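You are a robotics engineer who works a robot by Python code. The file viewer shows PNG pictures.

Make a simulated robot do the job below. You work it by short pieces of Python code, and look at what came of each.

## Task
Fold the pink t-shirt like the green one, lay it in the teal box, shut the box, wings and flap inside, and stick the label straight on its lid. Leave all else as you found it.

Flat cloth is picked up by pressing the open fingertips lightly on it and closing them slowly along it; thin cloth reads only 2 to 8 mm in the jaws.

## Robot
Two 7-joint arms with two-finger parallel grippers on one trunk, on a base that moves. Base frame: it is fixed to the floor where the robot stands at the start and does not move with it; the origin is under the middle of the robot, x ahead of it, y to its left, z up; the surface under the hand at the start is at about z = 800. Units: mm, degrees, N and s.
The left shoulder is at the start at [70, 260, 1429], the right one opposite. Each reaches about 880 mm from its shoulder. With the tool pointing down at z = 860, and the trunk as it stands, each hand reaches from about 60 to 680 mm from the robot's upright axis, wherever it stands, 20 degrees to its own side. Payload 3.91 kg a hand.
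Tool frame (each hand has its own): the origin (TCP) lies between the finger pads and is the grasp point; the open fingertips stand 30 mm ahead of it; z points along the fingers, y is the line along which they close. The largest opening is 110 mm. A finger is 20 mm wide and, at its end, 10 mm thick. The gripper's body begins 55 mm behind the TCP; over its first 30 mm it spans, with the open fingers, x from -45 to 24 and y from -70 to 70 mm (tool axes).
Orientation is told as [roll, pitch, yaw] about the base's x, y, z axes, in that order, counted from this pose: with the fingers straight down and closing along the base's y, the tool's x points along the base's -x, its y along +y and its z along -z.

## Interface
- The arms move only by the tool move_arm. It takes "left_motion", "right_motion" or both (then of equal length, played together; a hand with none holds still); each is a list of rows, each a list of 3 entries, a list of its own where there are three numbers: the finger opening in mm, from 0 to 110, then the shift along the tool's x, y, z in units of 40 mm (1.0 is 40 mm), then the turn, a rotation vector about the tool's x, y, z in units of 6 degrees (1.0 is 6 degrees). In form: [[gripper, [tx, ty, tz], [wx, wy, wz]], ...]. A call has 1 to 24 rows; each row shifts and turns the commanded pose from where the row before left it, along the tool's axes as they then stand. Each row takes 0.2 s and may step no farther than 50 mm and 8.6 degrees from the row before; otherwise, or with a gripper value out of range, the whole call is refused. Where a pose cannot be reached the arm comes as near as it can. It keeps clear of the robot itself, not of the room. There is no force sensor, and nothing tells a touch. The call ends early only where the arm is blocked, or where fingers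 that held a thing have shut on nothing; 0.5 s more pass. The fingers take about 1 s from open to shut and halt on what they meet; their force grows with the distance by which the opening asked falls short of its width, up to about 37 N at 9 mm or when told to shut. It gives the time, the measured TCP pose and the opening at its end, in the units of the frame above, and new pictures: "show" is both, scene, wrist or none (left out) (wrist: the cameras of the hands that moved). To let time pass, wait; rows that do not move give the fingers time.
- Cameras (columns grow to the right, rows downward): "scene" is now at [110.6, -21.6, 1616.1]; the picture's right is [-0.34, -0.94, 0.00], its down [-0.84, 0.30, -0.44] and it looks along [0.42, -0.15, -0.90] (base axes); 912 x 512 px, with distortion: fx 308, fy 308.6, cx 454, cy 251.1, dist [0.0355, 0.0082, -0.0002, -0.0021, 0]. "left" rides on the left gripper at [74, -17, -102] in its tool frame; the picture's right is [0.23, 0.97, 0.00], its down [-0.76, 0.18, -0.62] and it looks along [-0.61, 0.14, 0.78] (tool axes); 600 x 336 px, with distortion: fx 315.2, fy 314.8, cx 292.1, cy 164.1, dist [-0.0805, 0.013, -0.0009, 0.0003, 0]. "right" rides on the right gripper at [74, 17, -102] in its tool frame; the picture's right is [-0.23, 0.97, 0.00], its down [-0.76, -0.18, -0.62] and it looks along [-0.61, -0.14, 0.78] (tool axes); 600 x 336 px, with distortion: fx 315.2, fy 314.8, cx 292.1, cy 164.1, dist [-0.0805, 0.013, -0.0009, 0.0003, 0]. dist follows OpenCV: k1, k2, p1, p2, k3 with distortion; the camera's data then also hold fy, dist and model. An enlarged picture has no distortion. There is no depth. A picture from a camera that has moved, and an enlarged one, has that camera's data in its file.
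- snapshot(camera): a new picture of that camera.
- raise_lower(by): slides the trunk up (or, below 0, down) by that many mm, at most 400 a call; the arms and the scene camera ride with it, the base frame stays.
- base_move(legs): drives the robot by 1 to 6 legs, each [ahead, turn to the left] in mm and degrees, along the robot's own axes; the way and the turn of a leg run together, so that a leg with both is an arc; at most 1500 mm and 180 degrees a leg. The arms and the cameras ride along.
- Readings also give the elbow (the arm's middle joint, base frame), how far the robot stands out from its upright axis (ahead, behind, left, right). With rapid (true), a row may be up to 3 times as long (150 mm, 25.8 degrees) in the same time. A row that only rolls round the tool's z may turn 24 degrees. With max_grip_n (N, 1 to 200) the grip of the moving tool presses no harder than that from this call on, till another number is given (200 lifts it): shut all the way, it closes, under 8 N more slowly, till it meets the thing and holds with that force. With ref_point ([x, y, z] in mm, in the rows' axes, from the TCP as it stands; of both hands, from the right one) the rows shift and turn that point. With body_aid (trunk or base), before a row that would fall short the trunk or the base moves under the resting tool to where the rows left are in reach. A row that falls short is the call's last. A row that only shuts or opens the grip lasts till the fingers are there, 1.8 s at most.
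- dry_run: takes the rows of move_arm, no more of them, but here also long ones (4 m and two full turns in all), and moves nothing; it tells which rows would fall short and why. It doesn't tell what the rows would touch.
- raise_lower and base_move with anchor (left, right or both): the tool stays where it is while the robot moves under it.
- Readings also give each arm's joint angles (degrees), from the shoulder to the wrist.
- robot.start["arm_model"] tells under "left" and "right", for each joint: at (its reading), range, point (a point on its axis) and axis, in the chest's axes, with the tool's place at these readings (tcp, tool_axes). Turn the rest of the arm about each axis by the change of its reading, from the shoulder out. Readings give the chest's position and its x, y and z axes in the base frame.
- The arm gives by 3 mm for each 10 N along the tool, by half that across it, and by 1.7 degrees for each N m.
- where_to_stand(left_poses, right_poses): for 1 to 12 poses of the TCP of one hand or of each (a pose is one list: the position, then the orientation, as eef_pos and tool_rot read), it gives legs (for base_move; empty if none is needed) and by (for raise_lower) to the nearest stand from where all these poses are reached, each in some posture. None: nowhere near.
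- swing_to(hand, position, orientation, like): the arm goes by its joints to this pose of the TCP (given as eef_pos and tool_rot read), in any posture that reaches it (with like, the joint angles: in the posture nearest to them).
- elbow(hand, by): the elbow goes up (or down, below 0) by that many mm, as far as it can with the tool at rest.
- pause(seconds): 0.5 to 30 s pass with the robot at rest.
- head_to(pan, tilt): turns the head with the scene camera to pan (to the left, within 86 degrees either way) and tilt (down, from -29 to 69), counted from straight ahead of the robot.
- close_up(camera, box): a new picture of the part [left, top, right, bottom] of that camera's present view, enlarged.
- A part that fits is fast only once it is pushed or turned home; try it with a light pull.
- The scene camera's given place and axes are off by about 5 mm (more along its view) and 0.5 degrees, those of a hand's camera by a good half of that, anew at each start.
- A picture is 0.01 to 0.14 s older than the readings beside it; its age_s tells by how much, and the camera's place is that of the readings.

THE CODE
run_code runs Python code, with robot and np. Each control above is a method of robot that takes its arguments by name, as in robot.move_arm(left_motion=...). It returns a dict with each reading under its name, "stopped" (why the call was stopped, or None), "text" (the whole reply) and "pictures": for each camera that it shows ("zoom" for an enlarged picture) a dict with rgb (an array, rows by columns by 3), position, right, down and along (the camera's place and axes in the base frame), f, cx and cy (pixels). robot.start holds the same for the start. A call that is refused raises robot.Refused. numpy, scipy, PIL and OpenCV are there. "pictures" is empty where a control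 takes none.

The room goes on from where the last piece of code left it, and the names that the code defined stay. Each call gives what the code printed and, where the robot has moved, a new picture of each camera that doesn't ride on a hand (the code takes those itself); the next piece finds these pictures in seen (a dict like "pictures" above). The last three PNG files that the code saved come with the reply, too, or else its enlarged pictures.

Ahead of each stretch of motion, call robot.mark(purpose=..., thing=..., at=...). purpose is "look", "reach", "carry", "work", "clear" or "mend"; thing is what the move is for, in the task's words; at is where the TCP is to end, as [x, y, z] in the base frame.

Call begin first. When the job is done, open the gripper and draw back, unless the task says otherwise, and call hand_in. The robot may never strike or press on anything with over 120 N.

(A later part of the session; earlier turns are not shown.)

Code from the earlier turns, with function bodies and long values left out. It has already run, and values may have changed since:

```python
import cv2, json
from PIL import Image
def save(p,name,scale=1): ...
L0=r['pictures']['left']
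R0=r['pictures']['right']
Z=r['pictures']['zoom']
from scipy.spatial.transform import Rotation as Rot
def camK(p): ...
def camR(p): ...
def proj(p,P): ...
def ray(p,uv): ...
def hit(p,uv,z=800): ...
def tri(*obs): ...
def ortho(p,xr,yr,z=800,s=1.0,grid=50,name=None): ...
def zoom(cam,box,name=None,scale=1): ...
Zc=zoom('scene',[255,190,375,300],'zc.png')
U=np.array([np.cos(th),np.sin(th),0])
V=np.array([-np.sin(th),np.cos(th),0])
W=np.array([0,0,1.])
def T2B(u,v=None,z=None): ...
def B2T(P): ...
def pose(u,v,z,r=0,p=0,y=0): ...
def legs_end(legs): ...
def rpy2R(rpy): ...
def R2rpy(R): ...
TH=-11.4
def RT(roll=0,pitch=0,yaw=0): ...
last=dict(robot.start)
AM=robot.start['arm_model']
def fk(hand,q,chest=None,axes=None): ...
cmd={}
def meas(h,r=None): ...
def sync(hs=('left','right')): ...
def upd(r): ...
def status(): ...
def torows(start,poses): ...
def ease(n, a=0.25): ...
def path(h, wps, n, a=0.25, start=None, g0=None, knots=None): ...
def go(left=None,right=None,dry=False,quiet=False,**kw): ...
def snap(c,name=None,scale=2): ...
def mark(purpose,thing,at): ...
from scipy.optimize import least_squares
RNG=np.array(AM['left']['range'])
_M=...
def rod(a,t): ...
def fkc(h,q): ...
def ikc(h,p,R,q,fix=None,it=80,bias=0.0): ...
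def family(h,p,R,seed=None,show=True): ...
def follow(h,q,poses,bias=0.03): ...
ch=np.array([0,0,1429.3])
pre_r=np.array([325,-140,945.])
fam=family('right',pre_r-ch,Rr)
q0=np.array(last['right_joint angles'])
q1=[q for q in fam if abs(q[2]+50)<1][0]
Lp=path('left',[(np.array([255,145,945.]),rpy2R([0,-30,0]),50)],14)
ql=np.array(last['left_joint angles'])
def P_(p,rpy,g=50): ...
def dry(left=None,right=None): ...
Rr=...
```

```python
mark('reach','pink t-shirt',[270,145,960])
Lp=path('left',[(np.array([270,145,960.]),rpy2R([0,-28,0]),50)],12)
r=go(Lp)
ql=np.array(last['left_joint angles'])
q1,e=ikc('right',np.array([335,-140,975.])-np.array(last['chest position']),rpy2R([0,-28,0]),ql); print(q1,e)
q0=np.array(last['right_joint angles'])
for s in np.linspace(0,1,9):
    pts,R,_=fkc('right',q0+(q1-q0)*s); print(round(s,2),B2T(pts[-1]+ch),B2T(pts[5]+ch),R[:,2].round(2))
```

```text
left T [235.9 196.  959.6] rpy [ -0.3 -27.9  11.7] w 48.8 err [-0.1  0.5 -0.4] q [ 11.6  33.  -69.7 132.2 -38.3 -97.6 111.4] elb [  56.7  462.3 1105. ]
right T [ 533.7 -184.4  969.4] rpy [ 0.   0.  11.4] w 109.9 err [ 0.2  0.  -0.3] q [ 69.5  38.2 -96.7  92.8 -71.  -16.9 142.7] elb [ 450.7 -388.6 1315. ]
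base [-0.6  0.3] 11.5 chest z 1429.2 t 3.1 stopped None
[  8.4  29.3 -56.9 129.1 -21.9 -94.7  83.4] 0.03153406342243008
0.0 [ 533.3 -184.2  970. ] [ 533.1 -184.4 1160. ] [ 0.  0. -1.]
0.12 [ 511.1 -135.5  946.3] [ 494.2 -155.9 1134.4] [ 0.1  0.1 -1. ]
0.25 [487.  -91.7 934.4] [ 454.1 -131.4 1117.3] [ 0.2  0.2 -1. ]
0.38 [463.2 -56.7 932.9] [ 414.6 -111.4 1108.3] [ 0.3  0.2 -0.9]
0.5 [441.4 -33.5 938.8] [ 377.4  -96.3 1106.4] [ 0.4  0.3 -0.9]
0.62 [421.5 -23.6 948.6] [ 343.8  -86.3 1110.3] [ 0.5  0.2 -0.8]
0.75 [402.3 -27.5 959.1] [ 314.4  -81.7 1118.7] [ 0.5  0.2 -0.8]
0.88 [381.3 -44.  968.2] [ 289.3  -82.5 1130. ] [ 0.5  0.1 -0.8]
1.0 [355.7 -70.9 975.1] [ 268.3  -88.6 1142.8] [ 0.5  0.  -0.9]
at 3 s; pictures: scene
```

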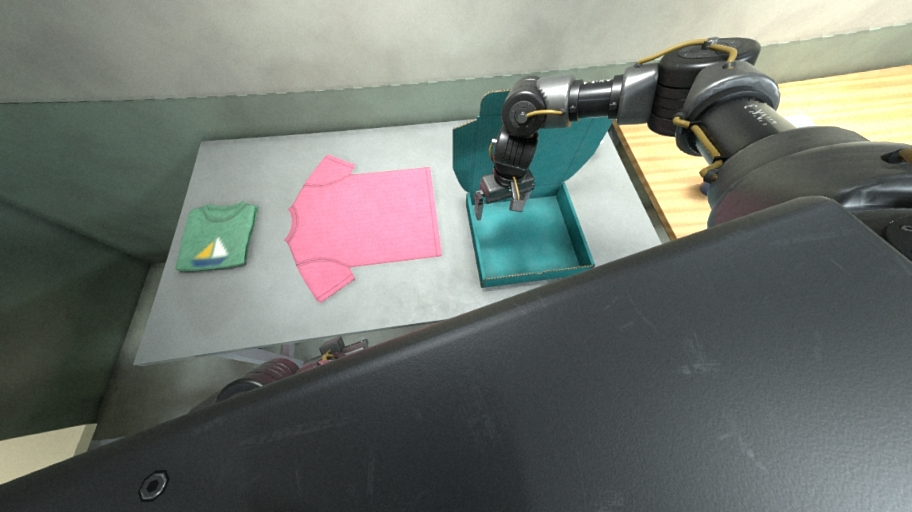

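```python
mark('reach','pink t-shirt',[335,-140,975])
r=upd(robot.swing_to(hand='right',position=[335,-140,975],orientation=[0,-28,0],like=[float(x) for x in q1])); sync(['right']); status()
G0=zoom('scene',[165,190,275,280],'g.png')
B0=zoom('scene',[420,70,660,300],'b.png')
ZA=zoom('scene',[130,100,470,340])
ortho(G0,(620,920),(340,640),815,2.5,20,'o.png');
```

```text
left T [236.4 196.2 959.6] rpy [ -0.3 -27.9  11.7] w 48.8 err [ 0.4  0.7 -0.4] q [ 11.5  32.9 -69.6 132.2 -38.3 -97.7 111.2] elb [  56.7  462.3 1105. ]
right T [356.  -71.1 974.7] rpy [ -0.2 -27.9  11.6] w 109.9 err [0. 0. 0.] q [  8.4  29.3 -57.  129.1 -21.7 -94.8  83.1] elb [ 217.7 -386.6 1092. ]
base [-0.6  0.3] 11.5 chest z 1429.0 t 5.9 stopped None
at 6 s; pictures: scene, g.png, b.png, o.png
```

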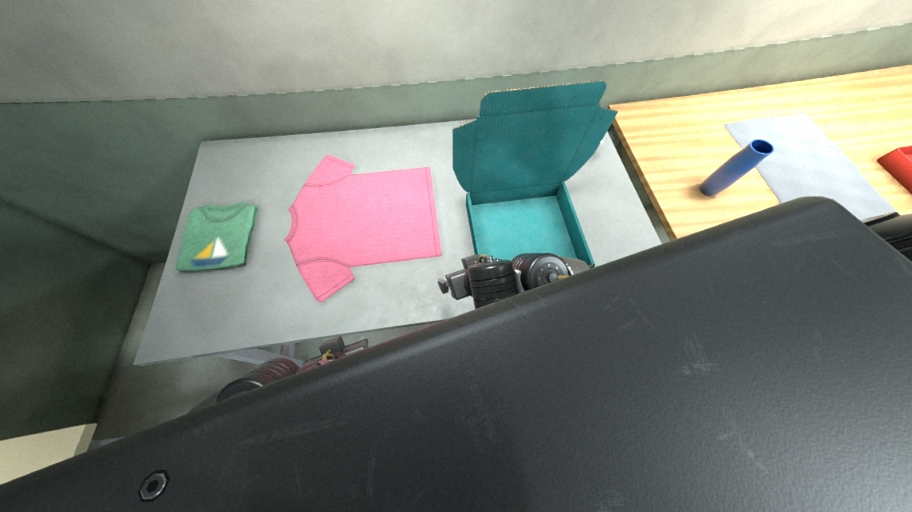

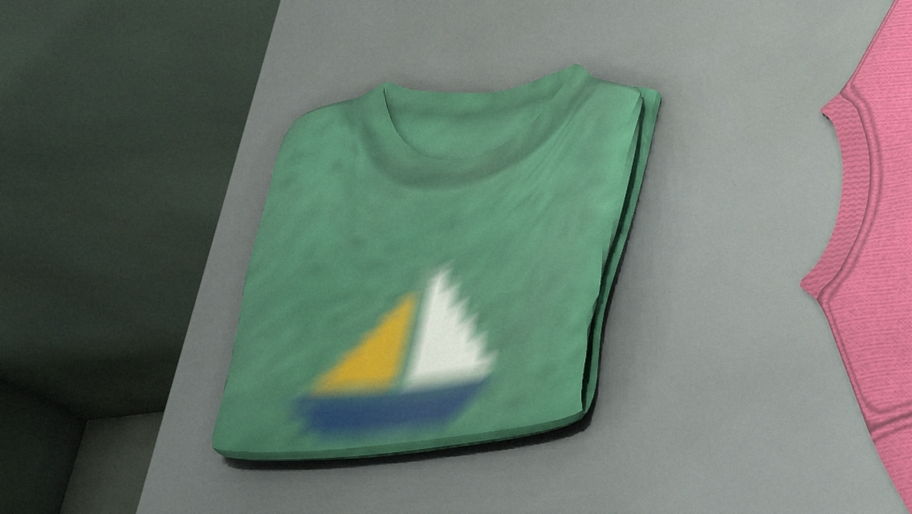

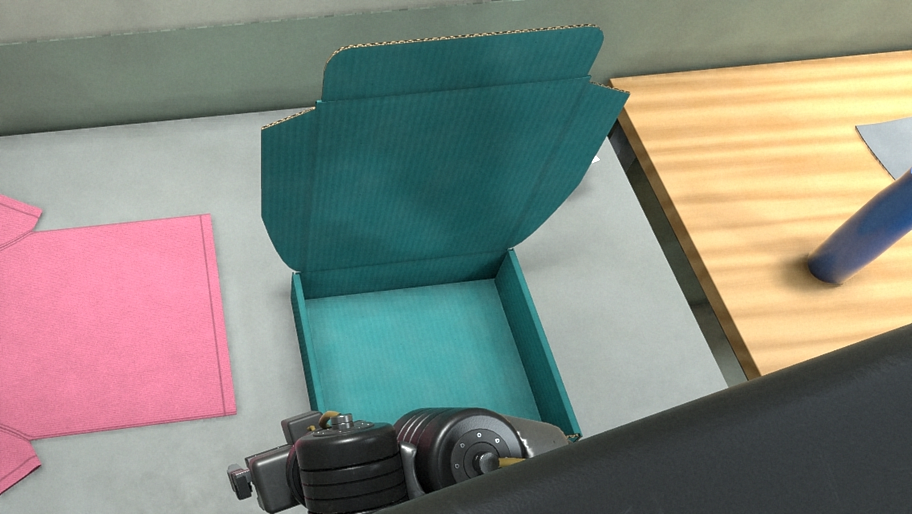

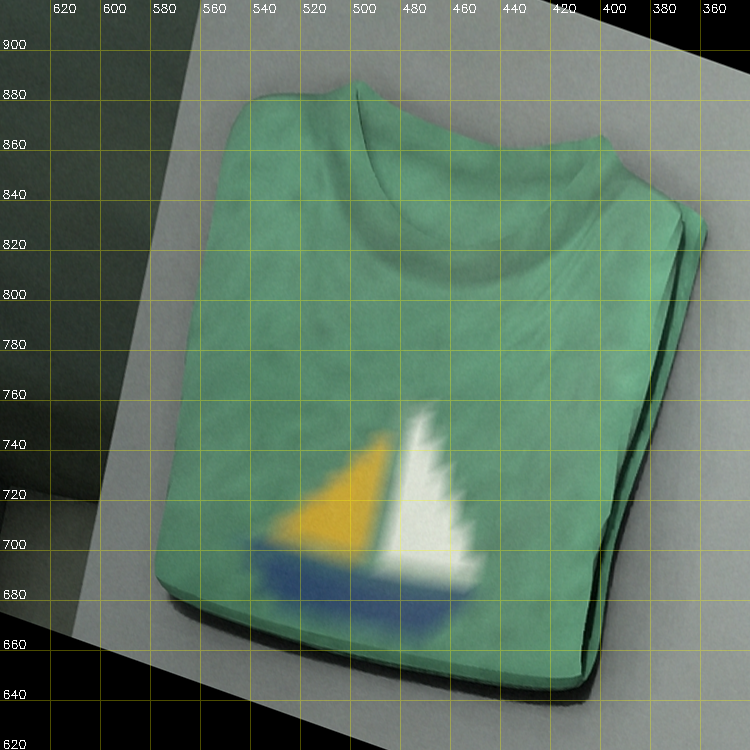

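```python
def base_T():
    b=last['robot x, y, heading']; p=B2T([b[0],b[1],0]); return p[0],p[1],b[2]-TH
def sim_legs(legs,start=None):
    u,v,h=start or base_T()
    for a,t in legs:
        c=a if abs(t)<1e-6 else a*np.sin(np.radians(t/2))/np.radians(t/2)
        u+=c*np.cos(np.radians(h+t/2));v+=c*np.sin(np.radians(h+t/2));h+=t
    return np.array([u,v,h])
h0=base_T()[2]
f=lambda x:sim_legs([[40,x[0]],[x[1],0],[40,-x[0]-h0]])[:2]-[165,150]
x=least_squares(f,[35,150]).x; legs=[[40,float(x[0])],[float(x[1]),0],[40,float(-x[0]-h0)]]; print(legs,sim_legs(legs))
mark('reach','pink t-shirt',T2B(435,295,960))
r=upd(robot.base_move(legs=legs)); sync(); status(); print(r['text'])
L1=snap('left','l.png');R1=snap('right','r.png')
```

```text
[[40, 38.10495992499027], [149.01080197362896, 0], [40, -49.60495992499027]] [165. 150.   0.]
left T [432.5 302.8 959.7] rpy [ -0.3 -28.    0.6] w 48.8 err [0. 0. 0.] q [ 11.7  33.  -69.7 132.3 -38.6 -97.4 111.3] elb [ 306.   597.3 1105. ]
right T [502.   18.8 975.4] rpy [ -0.2 -28.    1. ] w 109.9 err [0. 0. 0.] q [  8.3  29.1 -56.8 129.1 -21.6 -94.9  82.8] elb [ 307.7 -266.4 1092. ]
base [165.5 156. ] 0.7 chest z 1429.0 t 11.5 stopped None
time_s: 11.5
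left_eef_pos: [483.8, 211.3, 959.7]
left_tool_rot: [-0.3, -28.0, -10.8]
left_gripper_width: 48.8
left_joint angles: [11.7, 33.0, -69.7, 132.3, -38.6, -97.4, 111.3]
left_elbow: [418.0, 525.0, 1105.0]
right_eef_pos: [495.8, -80.8, 975.4]
right_tool_rot: [-0.2, -28.0, -10.4]
right_gripper_width: 109.9
right_joint angles: [8.3, 29.1, -56.8, 129.1, -21.6, -94.9, 82.8]
right_elbow: [249.0, -322.0, 1092.0]
trunk travel left (down, up): [-939.0, 1.0]
robot x, y, heading: [193.1, 120.2, -10.7]
stands out: [360.0, 280.0, 520.0, 500.0]
chest position: [191.9, 118.3, 1429.0]
chest axes: [[0.983, -0.1836, 0.0002], [0.1836, 0.983, -0.0002], [-0.0001, 0.0003, 1.0]]
head pan, tilt: [-19.6, 63.6]
at 12 s; pictures: scene, l.png, r.png
```

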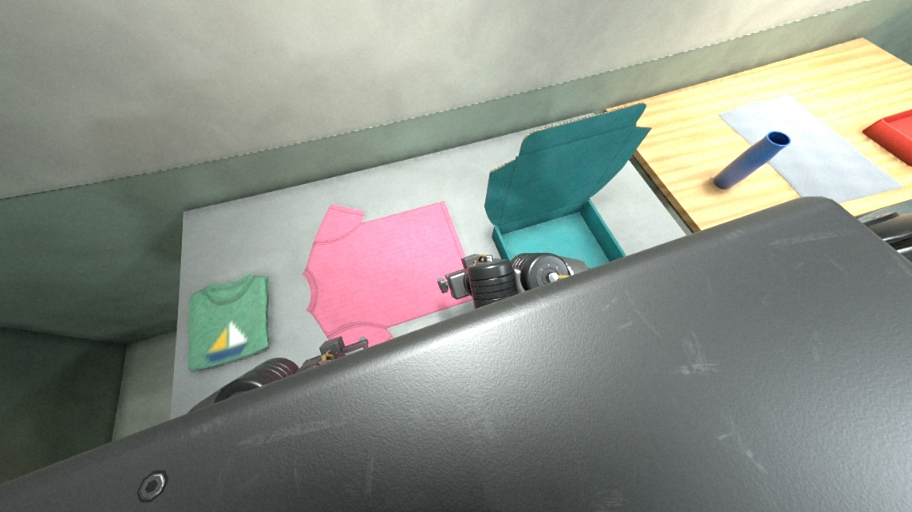

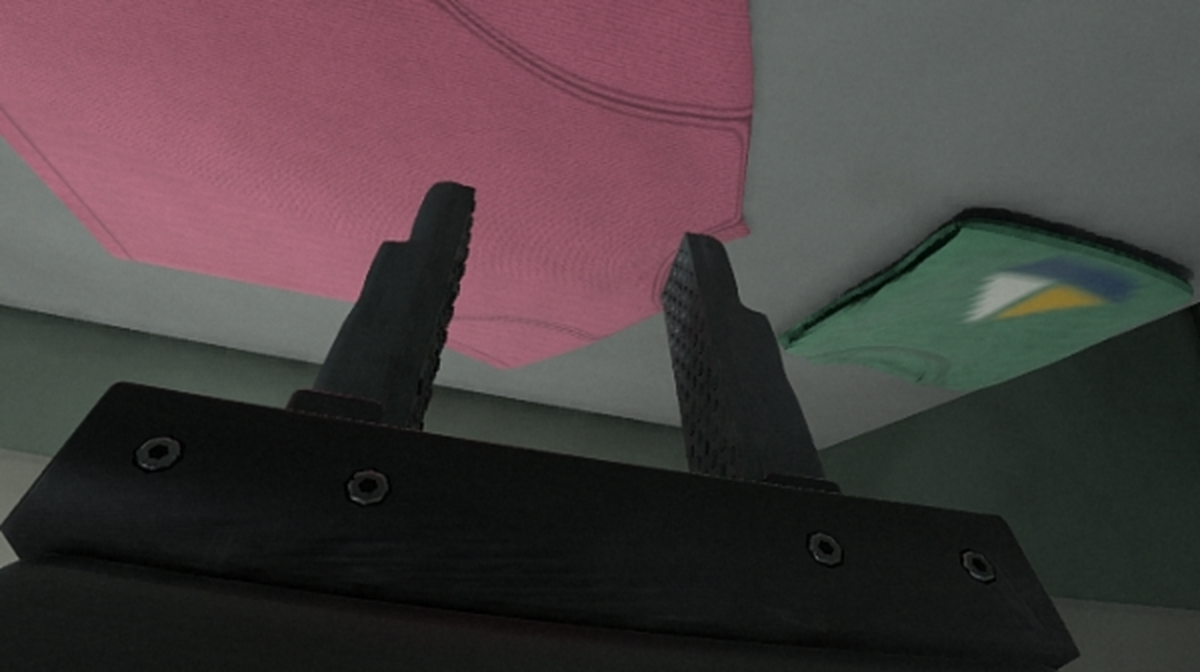

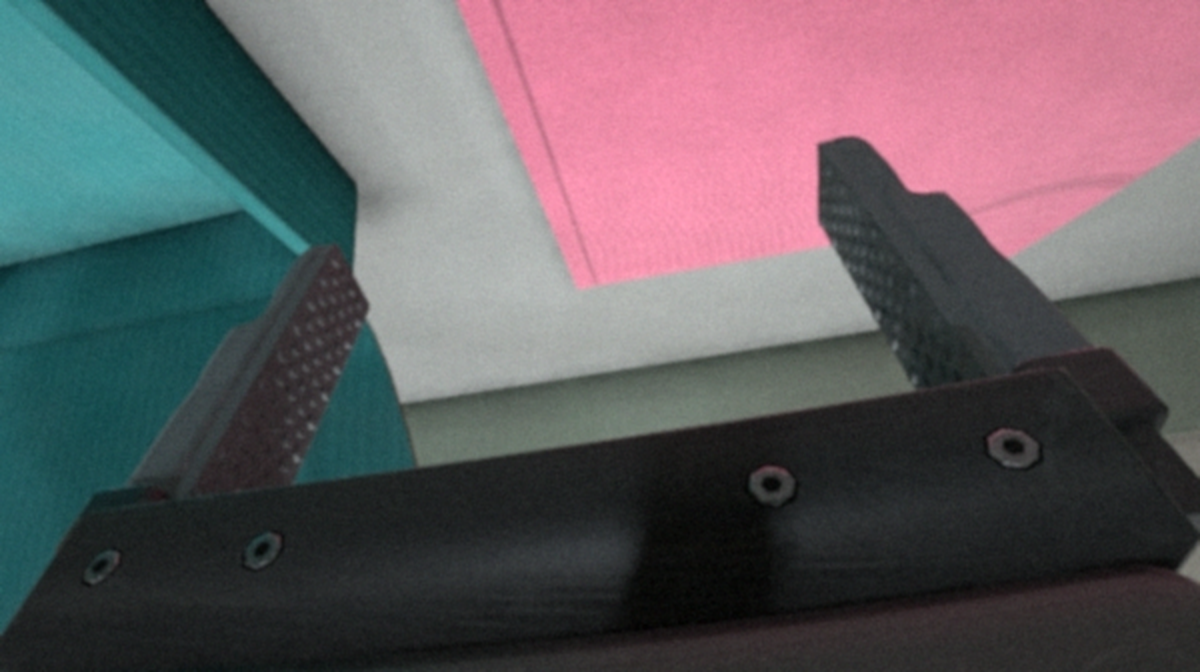

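```python
S1=snap('scene'); ZB=zoom('scene',[160,150,520,380],'zb.png')
h2=lambda x,y:(x/2-.25,y/2-.25)
for n,ob in [('hemF',[(L1,h2(113,257)),(R1,h2(579,290))]),('hemF',[(Z,(479,172)),(R1,h2(579,290))]),('hemF',[(Z,(479,172)),(L1,h2(113,257))]),('collar',[(L1,h2(750,234)),(L0,h2(704,283))]),('seam',[(L1,h2(752,114)),(L0,h2(729,82))]),('collar',[(L1,h2(750,234)),(Zc,(312,234))]),('seam',[(L1,h2(752,114)),(Zc,(370,353))])]:
    X,e=tri(*ob); print(n,B2T(X),e)
def orthoT(p,ur,vr,z=802,s=1.0,grid=50,name=None):
    us=ur[1]-np.arange(int((ur[1]-ur[0])*s))/s; vs=vr[1]-np.arange(int((vr[1]-vr[0])*s))/s
    A,Bv=np.meshgrid(us,vs,indexing='ij')
    uv=proj(p,A[...,None]*U+Bv[...,None]*V+z*W).astype(np.float32)
    im=cv2.remap(p['rgb'],uv[...,0],uv[...,1],cv2.INTER_CUBIC)
    if grid:
        ov=im.copy(); xs=range(int(np.ceil(ur[0]/grid))*grid,int(ur[1]),grid); ys=range(int(np.ceil(vr[0]/grid))*grid,int(vr[1]),grid)
        for x in xs: v=int(round((ur[1]-x)*s)); cv2.line(ov,(0,v),(im.shape[1],v),(255,255,0),1)
        for y in ys: u=int(round((vr[1]-y)*s)); cv2.line(ov,(u,0),(u,im.shape[0]),(255,255,0),1)
        im=cv2.addWeighted(ov,0.25,im,0.75,0)
        for x in xs: v=int(round((ur[1]-x)*s)); cv2.putText(im,str(x),(2,v-2),0,0.4,(255,255,255),1)
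        for y in ys: u=int(round((vr[1]-y)*s)); cv2.putText(im,str(y),(u+2,12),0,0.4,(255,255,255),1)
    if name: Image.fromarray(im).save(name)
    return im
ims=[orthoT(p,(380,980),(-80,480),802,1.2) for p in (ZA,ZB,L1,R1)]
Image.fromarray(np.vstack([np.hstack(ims[:2]),np.hstack(ims[2:])])).save('o.png')
```

```text
hemF [822.4 -28.6 804.7] [1.1, 1.1]
hemF [846.5 -26.5 792.6] [5.8, 5.8]
hemF [827.2 -24.5 808.9] [6.6, 6.6]
collar [611.1 424.  804.7] [0.1, 0.1]
seam [521.2 382.  804.9] [0.4, 0.4]
collar [624.1 434.1 796.5] [4.0, 4.0]
seam [534.4 392.3 793.1] [4.0, 4.0]
at 12 s; pictures: zb.png, o.png
```

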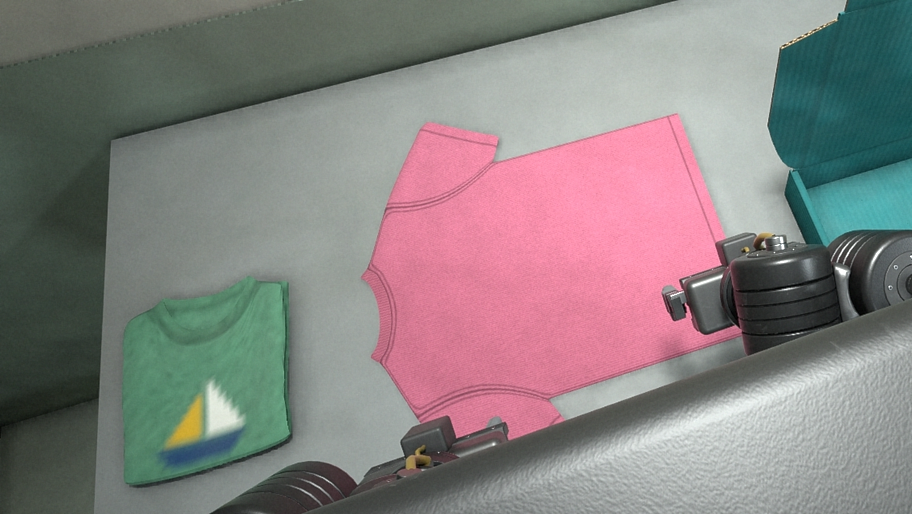

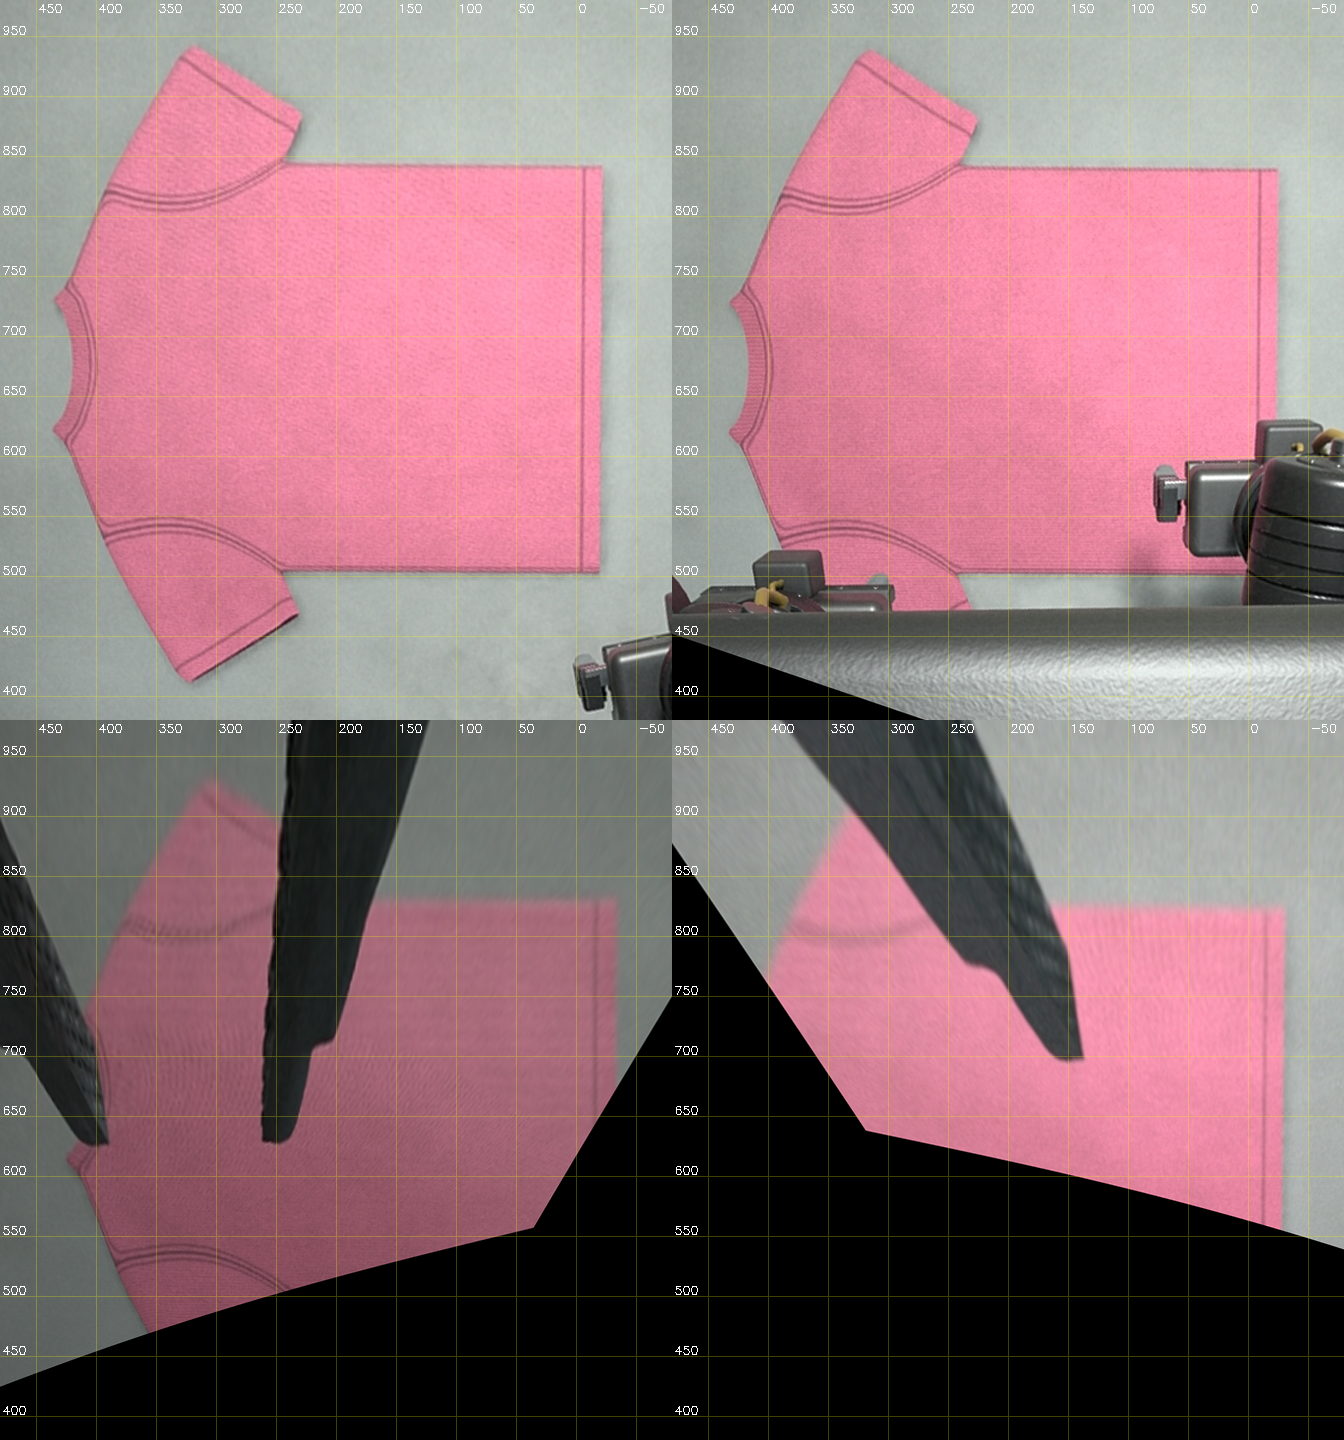

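```python
def tipP(u,v,z,R,g=None):
    # TCP so that the middle of the fingertips' ends is over (u,v) and their lowest corner at z
    low=10*abs(R[2,0])
    return (T2B(u,v,z+low)-30*R[:,2],R,g)
RL=RT(0,-28,25); RR=RT(0,-28,0)
Lp=path('left',[tipP(440,286,845,RL,48)],10); Rp=path('right',[tipP(510,8,845,RR,46)],10)
d=go(Lp,Rp,dry=True)
if 'every row' in d['text']:
    mark('reach','pink t-shirt',Lp[-1][0]); go(Lp,Rp)
    L2=snap('left','l.png');R2=snap('right','r.png')
    Image.fromarray(np.hstack([orthoT(L2,(380,640),(180,440),804.5,2.5,20),orthoT(R2,(420,680),(-100,160),804.5,2.5,20)])).save('o.png')
```

```text
DRY {'left': (np.float64(10.6), np.float64(3.0)), 'right': (np.float64(12.2), np.float64(0.1))} every row is in reach
left T [427.3 279.9 876.2] rpy [  0.  -28.1  25.2] w 48.8 err [ 0.1 -0.2  0. ] q [  16.6   22.9  -81.1  111.3  -41.2 -101.2  145.4] elb [ 336.9  535.1 1085. ]
right T [496.4   7.7 876.7] rpy [ -0.1 -28.1  -0.1] w 46.2 err [ 0.5 -0.3  0.5] q [  41.5   30.1 -107.3  112.6  -26.   -79.7  131.3] elb [ 461.7 -266.  1167. ]
base [165.5 156. ] 0.8 chest z 1429.0 t 14.0 stopped None
at 14 s; pictures: scene, l.png, r.png, o.png
```

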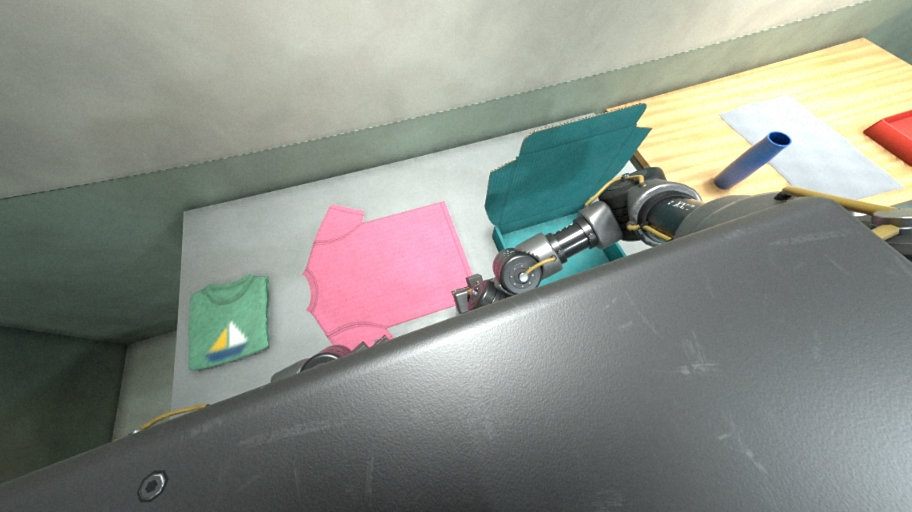

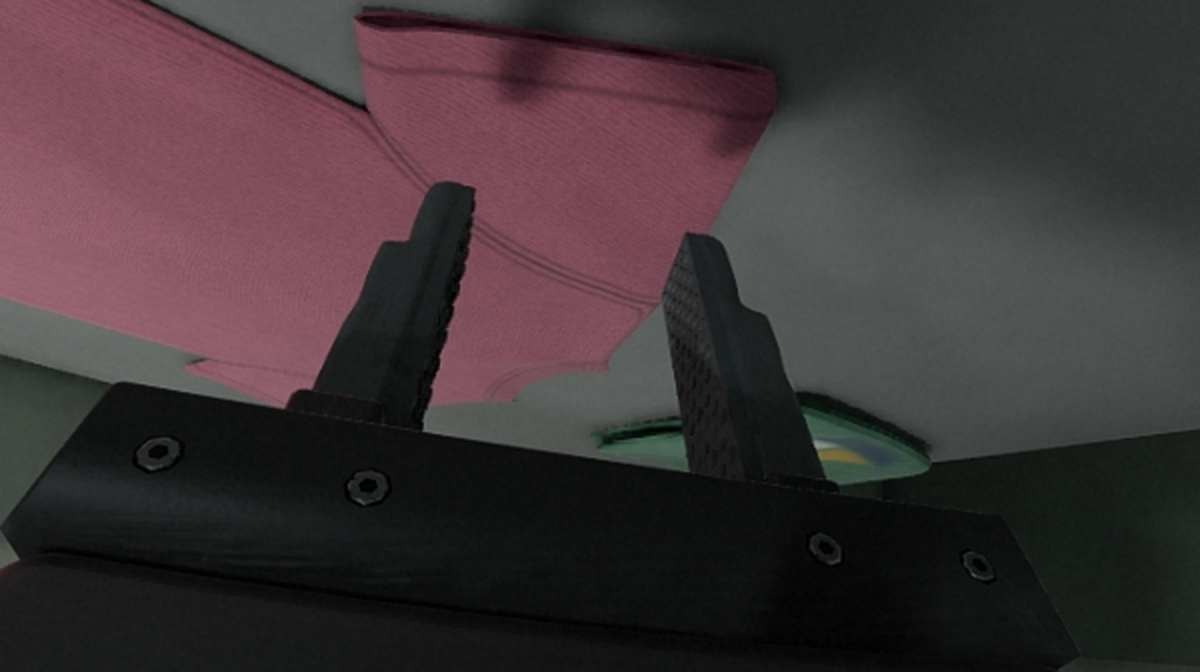

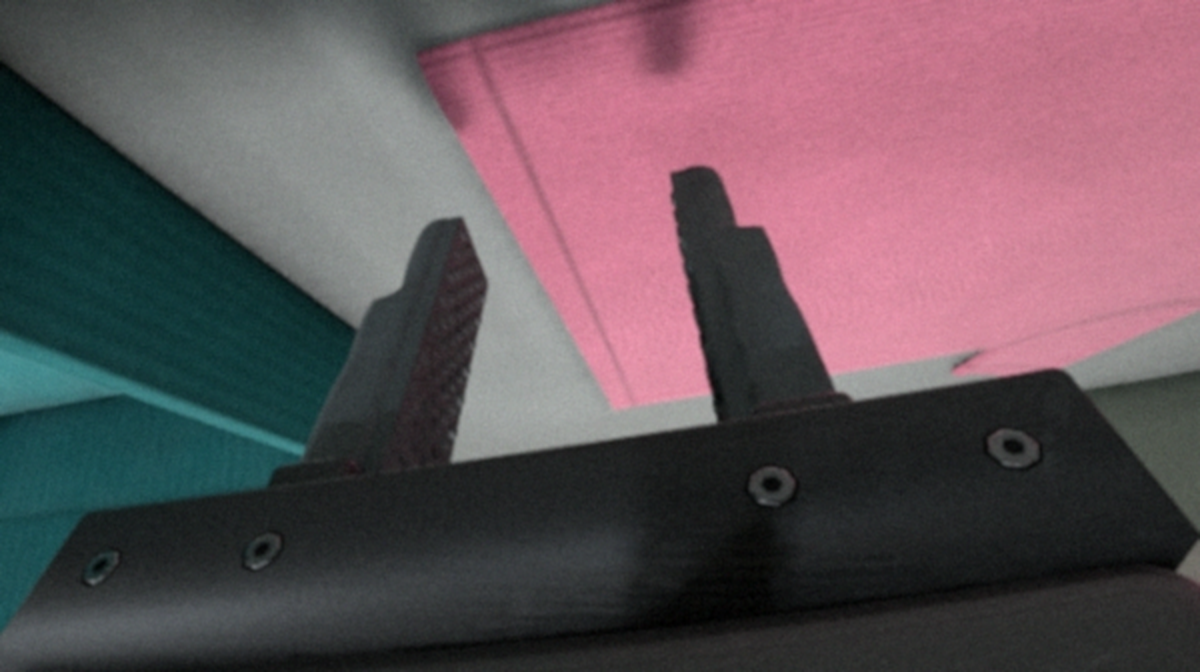

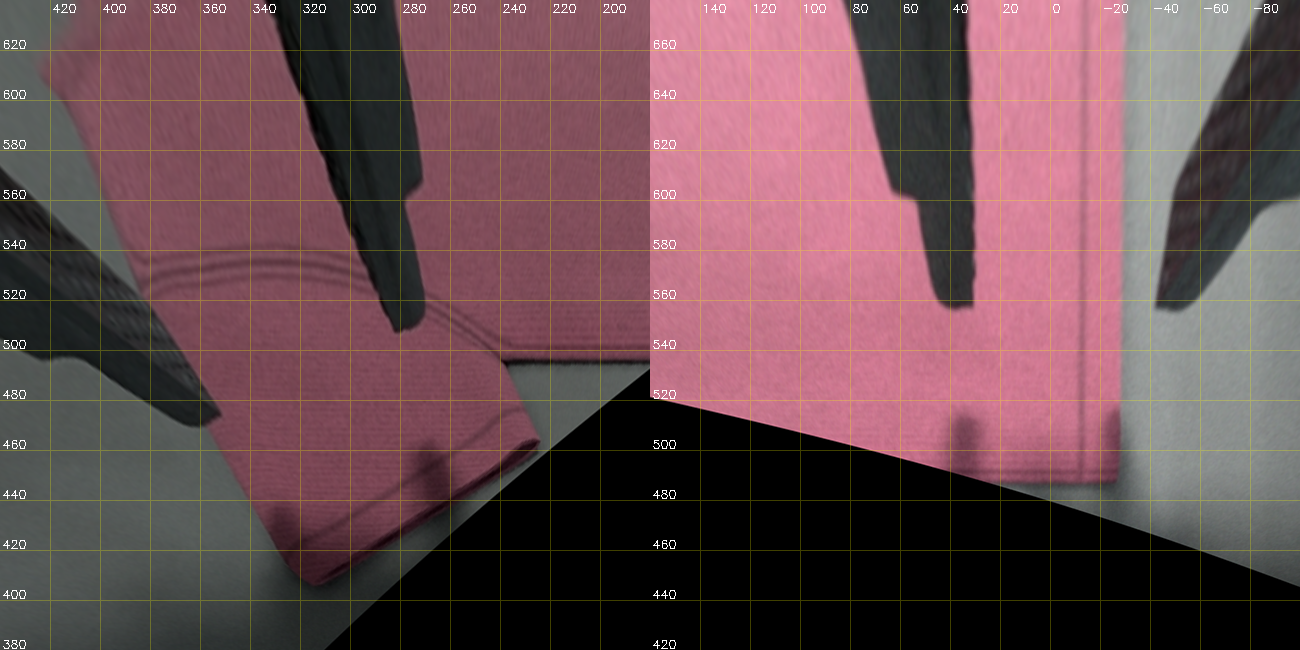

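```python
for h,p,obs in(('right',R2,[((10,23.1,30),(671,172)),((10,-23.1,30),(462,218)),((-10,-23.1,30),(487,280))]),('left',L2,[((10,-24.4,30),(475,187)),((10,24.4,30),(688,233)),((-10,24.4,30),(661,296))])):
    P,R=meas(h)
    for t,uv in obs: print(h,t,proj(p,P+R@np.array(t))*2+.5,uv)
ZR=zoom('right',[170,40,420,180],'zr.png',2); ZL=zoom('left',[170,50,420,190],'zl.png',2)
for h,p in(('right',ZR),('left',ZL)):
    P,R=meas(h); im=np.array(Image.fromarray(p['rgb']).resize((p['rgb'].shape[1]*2,p['rgb'].shape[0]*2),Image.LANCZOS)); w=last[h+'_gripper_width']/2
    im=np.clip(im*(1.8 if h=='left' else 1.2),0,255).astype(np.uint8)
    for s in(1,-1):
        pts=proj(p,np.array([P+R@np.array(t) for t in[(10,s*w,0),(10,s*w,30),(-10,s*w,30),(-10,s*w,0)]]))*2+.5
        cv2.polylines(im,[np.round(pts).astype(np.int32)],False,(0,255,0),1)
    Image.fromarray(im).save('z'+h[0]+'.png')
```

```text
right (10, 23.1, 30) [679.  170.8] (671, 172)
right (10, -23.1, 30) [482.9 212.6] (462, 218)
right (-10, -23.1, 30) [508.3 281.3] (487, 280)
left (10, -24.4, 30) [488.7 167.5] (475, 187)
left (10, 24.4, 30) [694.9 211.5] (688, 233)
left (-10, 24.4, 30) [669.  279.9] (661, 296)
at 14 s; pictures: zr.png, zl.png
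```

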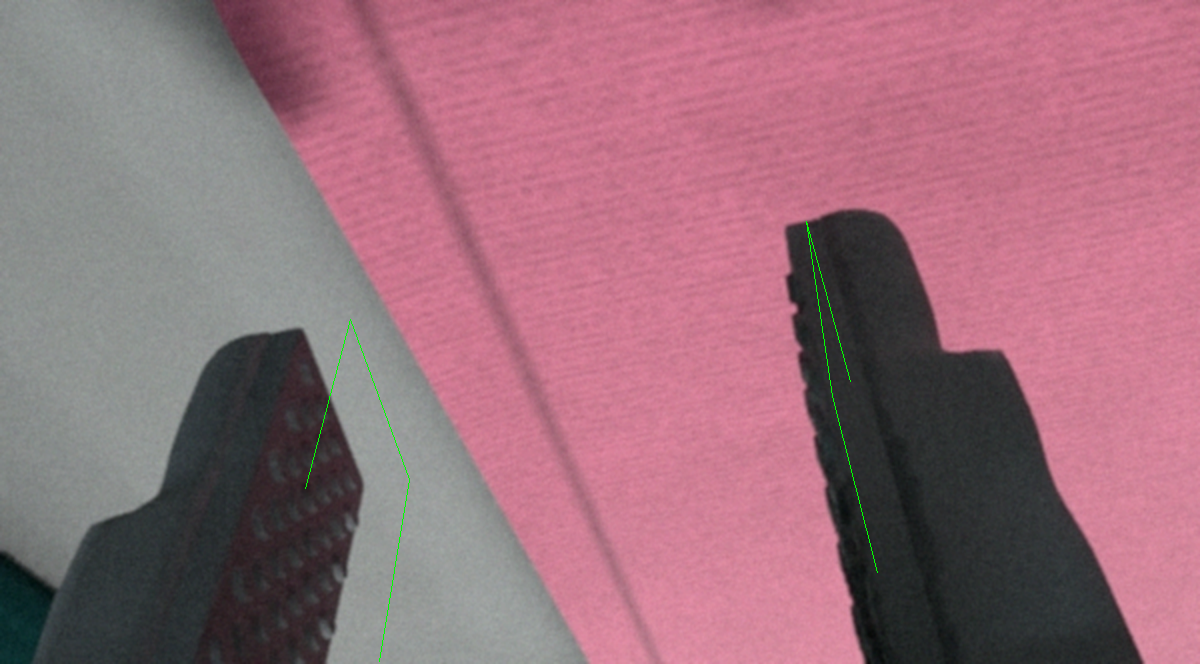

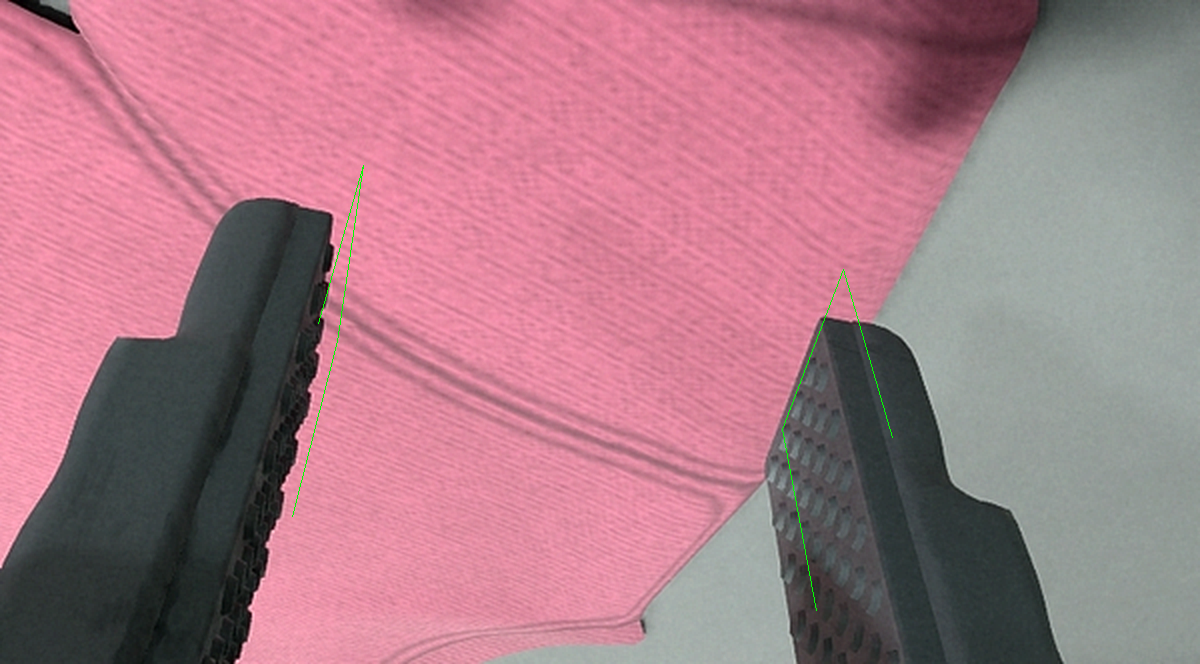

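```python
CAL={c:np.zeros(6) for c in('left','right','scene')}
def corr(p,c,x=None):
    x=CAL[c] if x is None else x
    M=camR(p); q=dict(p); q['position']=np.array(p['position'])+x[:3]@M
    M2=Rot.from_rotvec(np.radians(x[3:])).as_matrix()@M
    q['right'],q['down'],q['along']=M2; return q
OBS=[] # (pic, cam, name, uv, sigma)
def ob(p,c,d,sc=1,s=1.0):
    for k,uv in d.items(): OBS.append((p,c,k,((uv[0]+.5)/sc-.5,(uv[1]+.5)/sc-.5),s))
ob(L0,'left',dict(collarN=(704,283),seamN=(729,82),collarF=(609,414)),2)
ob(L1,'left',dict(collarN=(750,234),seamN=(752,114),hemF=(113,257),slvF1=(503,369)),2)
ob(L2,'left',dict(pitN=(368,110),collarN=(609,370),collarF=(517,401),slvF2=(186,365)),2)
ob(L2,'left',dict(slvN2=(355,19)),2,2)
ob(R1,'right',dict(hemF=(579,290)),2)
ob(R2,'right',dict(hemN=(417,54),hemF=(613,411),slvF2=(951,373)),2)
ob(Z,'scene',dict(hemN=(499,319),hemF=(479,172),pitN=(349,337),slvN2=(356,355),slvF1=(314,153),slvF2=(358,171),collarN=(243,293)))
ob(Zc,'scene',dict(collarN=(312,234),seamN=(370,353),pitN=(615,362),slvN2=(637,413)),1,3)
ob(ZB,'scene',dict(hemF=(678,114),slvF1=(427,123),slvF2=(499,136),collarF=(361,277),collarN=(372,358),pitN=(551,397)),1,1.3)
ob(R0,'right',dict(bFL=(693,297),bFR=(167,305),bTL=(712,381),bTR=(106,385)),2)
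ob(B0,'scene',dict(bFL=(306,299),bFR=(494,278),bTL=(299,273),bTR=(508,249)),1,2)
ob(R1,'right',dict(bFL=(243,209)),2)
ob(R2,'right',dict(bFL=(123,394)),2,2)
# finger corners (tool frame): pic, cam, tool pose, (sx,sy,opening), uv
FO=[]
def fo(p,c,pose,w,d,sc=2):
    for k,uv in d.items(): FO.append((p,c,pose,k,w,((uv[0]+.5)/sc-.5,(uv[1]+.5)/sc-.5)))
fo(R2,'right',meas('right'),46.2,{(1,1):(671,172),(1,-1):(462,218),(-1,-1):(487,280)})
fo(L2,'left',meas('left'),48.8,{(1,-1):(475,187),(1,1):(688,233),(-1,1):(661,296)})
fo(R0,'right',meas('right',robot.start),109.9,{(1,1):(818,144),(-1,1):(818,217),(1,-1):(336,245),(-1,-1):(369,306)})
fo(L0,'left',meas('left',robot.start),109.9,{(1,-1):(342,161),(-1,-1):(342,231),(1,1):(801,257),(-1,1):(770,317)})
PTS={}
def bundle(flat=()):
    names=sorted({o[2] for o in OBS}); X0=[]
    for n in names:
        o=[o for o in OBS if o[2]==n]
        X0.append(PTS.get(n,hit(o[0][0],o[0][3],805)))
    def res(x):
        C={'left':x[0:6],'right':x[6:12],'scene':x[12:18]}; hw,pad,tz,zc=x[18:22]; X=x[22:].reshape(-1,3); r=[]
        for c,(a,b) in(('left',(2.5,.3)),('right',(2.5,.3)),('scene',(5,.5))): r+=list(C[c][:3]/a)+list(C[c][3:]/b)
        r+=[(hw-10)/1.5,pad/1.,(tz-30)/0.7]
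        for p,c,n,uv,s in OBS: r+=list((proj(corr(p,c,C[c]),X[names.index(n)])-uv)/s)
        for p,c,(P,R),k,w,uv in FO: r+=list((proj(corr(p,c,C[c]),P+R@np.array([k[0]*hw,k[1]*(w/2+pad),tz]))-uv)/0.8)
        for n in flat: r.append((X[names.index(n)][2]-zc)/1.0)
        return np.array(r)
    s=least_squares(res,np.r_[CAL['left'],CAL['right'],CAL['scene'],10,0,30,804,np.ravel(X0)],loss='soft_l1',f_scale=1.5)
    x=s.x; CAL['left'],CAL['right'],CAL['scene']=x[:6],x[6:12],x[12:18]
    print({c:np.round(v,2).tolist() for c,v in CAL.items()},x[18:22],'rms',np.sqrt(np.mean(res(x)**2)).round(2))
    for n,X in zip(names,x[22:].reshape(-1,3)): PTS[n]=X; print(n,B2T(X),end=' | ')
    rr=res(x)[21:21+2*len(OBS)].reshape(-1,2)
    print('\nbig:',[(o[1],o[2],np.round(e,1)) for o,e in zip(OBS,rr) if np.linalg.norm(e)>2.5])
SH=['collarN','collarF','seamN','hemF','hemN','slvF1','slvF2','slvN2','pitN']
bundle(SH)
```

```text
{'left': [1.98, -3.91, -2.85, 0.13, -0.15, 0.16], 'right': [3.24, -0.67, 4.24, -0.15, -0.15, 0.31], 'scene': [1.24, 4.37, 1.51, 0.38, -0.26, 0.02]} [  9.3   1.   30.  802.5] rms 3.41
bFL [ 597.2 -140.5  851.6] | bFR [ 652.4 -414.3  798.5] | bTL [ 651.8 -128.7  865.8] | bTR [ 657.5 -417.2  857. ] | collarF [713.6 425.7 802. ] | collarN [606.8 426.  802.2] | hemF [821.8 -26.1 802.9] | hemN [491.4 -23.3 802.7] | pitN [491.6 238.1 802. ] | seamN [516.8 383.3 802.6] | slvF1 [921.  309.8 802.5] | slvF2 [864.3 221.4 802.6] | slvN2 [457.6 224.3 803. ] | 
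big: [('right', 'bFL', array([ -1. , -19.2])), ('scene', 'bFL', array([4.2, 6.8])), ('right', 'bFL', array([33.7,  7. ]))]
at 14 s; pictures: none, as the robot has not moved
```

```python
OBS=[o for o in OBS if not(o[2]=='bFL' and (o[0] is R1 or o[0] is R2))]
bundle(SH)
_snap0=snap
def snap(c,name=None,scale=2,gain=None):
    p=robot.snapshot(camera=c)['pictures'][c]; q=corr(p,c); q['raw']=p
    if name: show(q,name,scale,gain if gain else (1.5 if c=='left' else 1))
    return q
def show(p,name,scale=1,gain=1):
    im=Image.fromarray((255*np.clip(p['rgb']/255.*1.0,0,1)**(1/gain)).astype(np.uint8))
    if scale!=1: im=im.resize((int(im.width*scale),int(im.height*scale)),Image.LANCZOS)
    im.save(name)
def zoom(c,box,name=None,scale=1,gain=None):
    p=robot.close_up(camera=c,box=[int(b) for b in box])['pictures']['zoom']; q=corr(p,c); q['raw']=p
    if name: show(q,name,scale,gain if gain else (1.5 if c=='left' else 1))
    return q
Image.fromarray(np.hstack([orthoT(corr(L2,'left'),(380,640),(180,440),802.5,2.5,20),orthoT(corr(R2,'right'),(420,680),(-100,160),802.5,2.5,20)])).save('o.png')
orthoT(corr(G0,'scene'),(540,800),(480,740),820,2.5,20,'og.png');
```

```text
{'left': [1.99, -3.58, -3.74, 0.13, -0.15, 0.16], 'right': [3.54, -0.3, 3.1, -0.14, -0.02, 0.18], 'scene': [1.13, 4.25, 1.32, 0.36, -0.27, 0.03]} [  9.4   1.2  29.7 802.8] rms 0.6
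bFL [ 627.5 -135.4  837.2] | bFR [ 649.4 -412.4  802.5] | bTL [ 652.5 -128.8  866. ] | bTR [ 655.1 -415.9  859.8] | collarF [713.7 425.7 802.3] | collarN [606.8 426.1 802.5] | hemF [821.9 -26.6 803.2] | hemN [490.9 -23.3 802.9] | pitN [491.6 237.9 802.2] | seamN [516.6 383.4 802.9] | slvF1 [921.1 309.8 802.9] | slvF2 [864.8 221.  803. ] | slvN2 [457.5 224.1 803.3] | 
big: []
at 14 s; pictures: o.png, og.png
```

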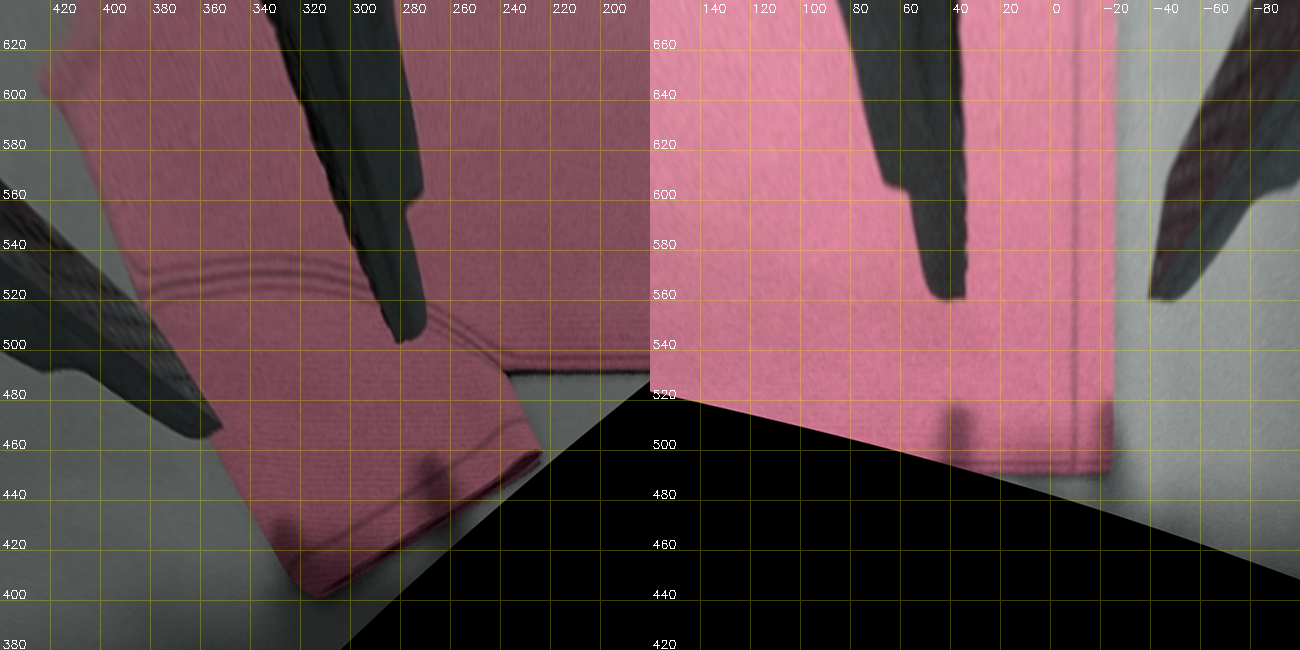

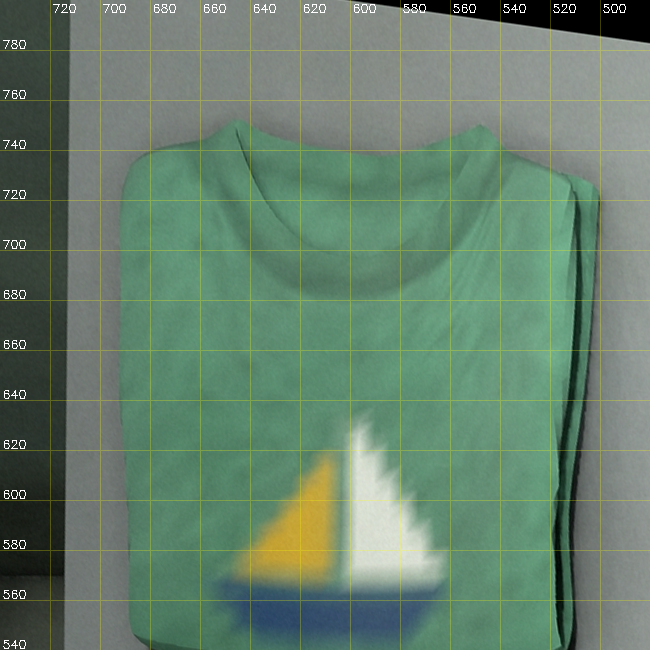

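```python
RL=RT(0,-28,28)
Lp=path('left',[tipP(440.5,284.5,812,RL,48),tipP(440.5,284.5,798.5,RL,48)],8,knots=[.6,1]); Rp=path('right',[tipP(509,8,812,RR,46),tipP(509,8,798.5,RR,46)],8,knots=[.6,1])
mark('reach','pink t-shirt',Lp[-1][0]); go(Lp,Rp)
L3=snap('left','l.png');R3=snap('right','r.png')
```

```text
left T [427.9 277.  832.7] rpy [ -0.1 -28.4  28.1] w 48.1 err [-0.2 -0.8  3. ] q [ 23.5  20.4 -93.9 101.6 -34.6 -94.6 153.2] elb [ 373.8  519.1 1094. ]
right T [495.    8.3 832.8] rpy [ -0.2 -28.4  -0.1] w 46.2 err [0.1 0.3 3.1] q [  48.1   23.2 -124.6  103.9  -15.7  -74.   137.4] elb [ 495.5 -226.5 1178. ]
base [165.5 156. ] 0.8 chest z 1429.7 t 16.3 stopped None
at 17 s; pictures: scene, l.png, r.png
```

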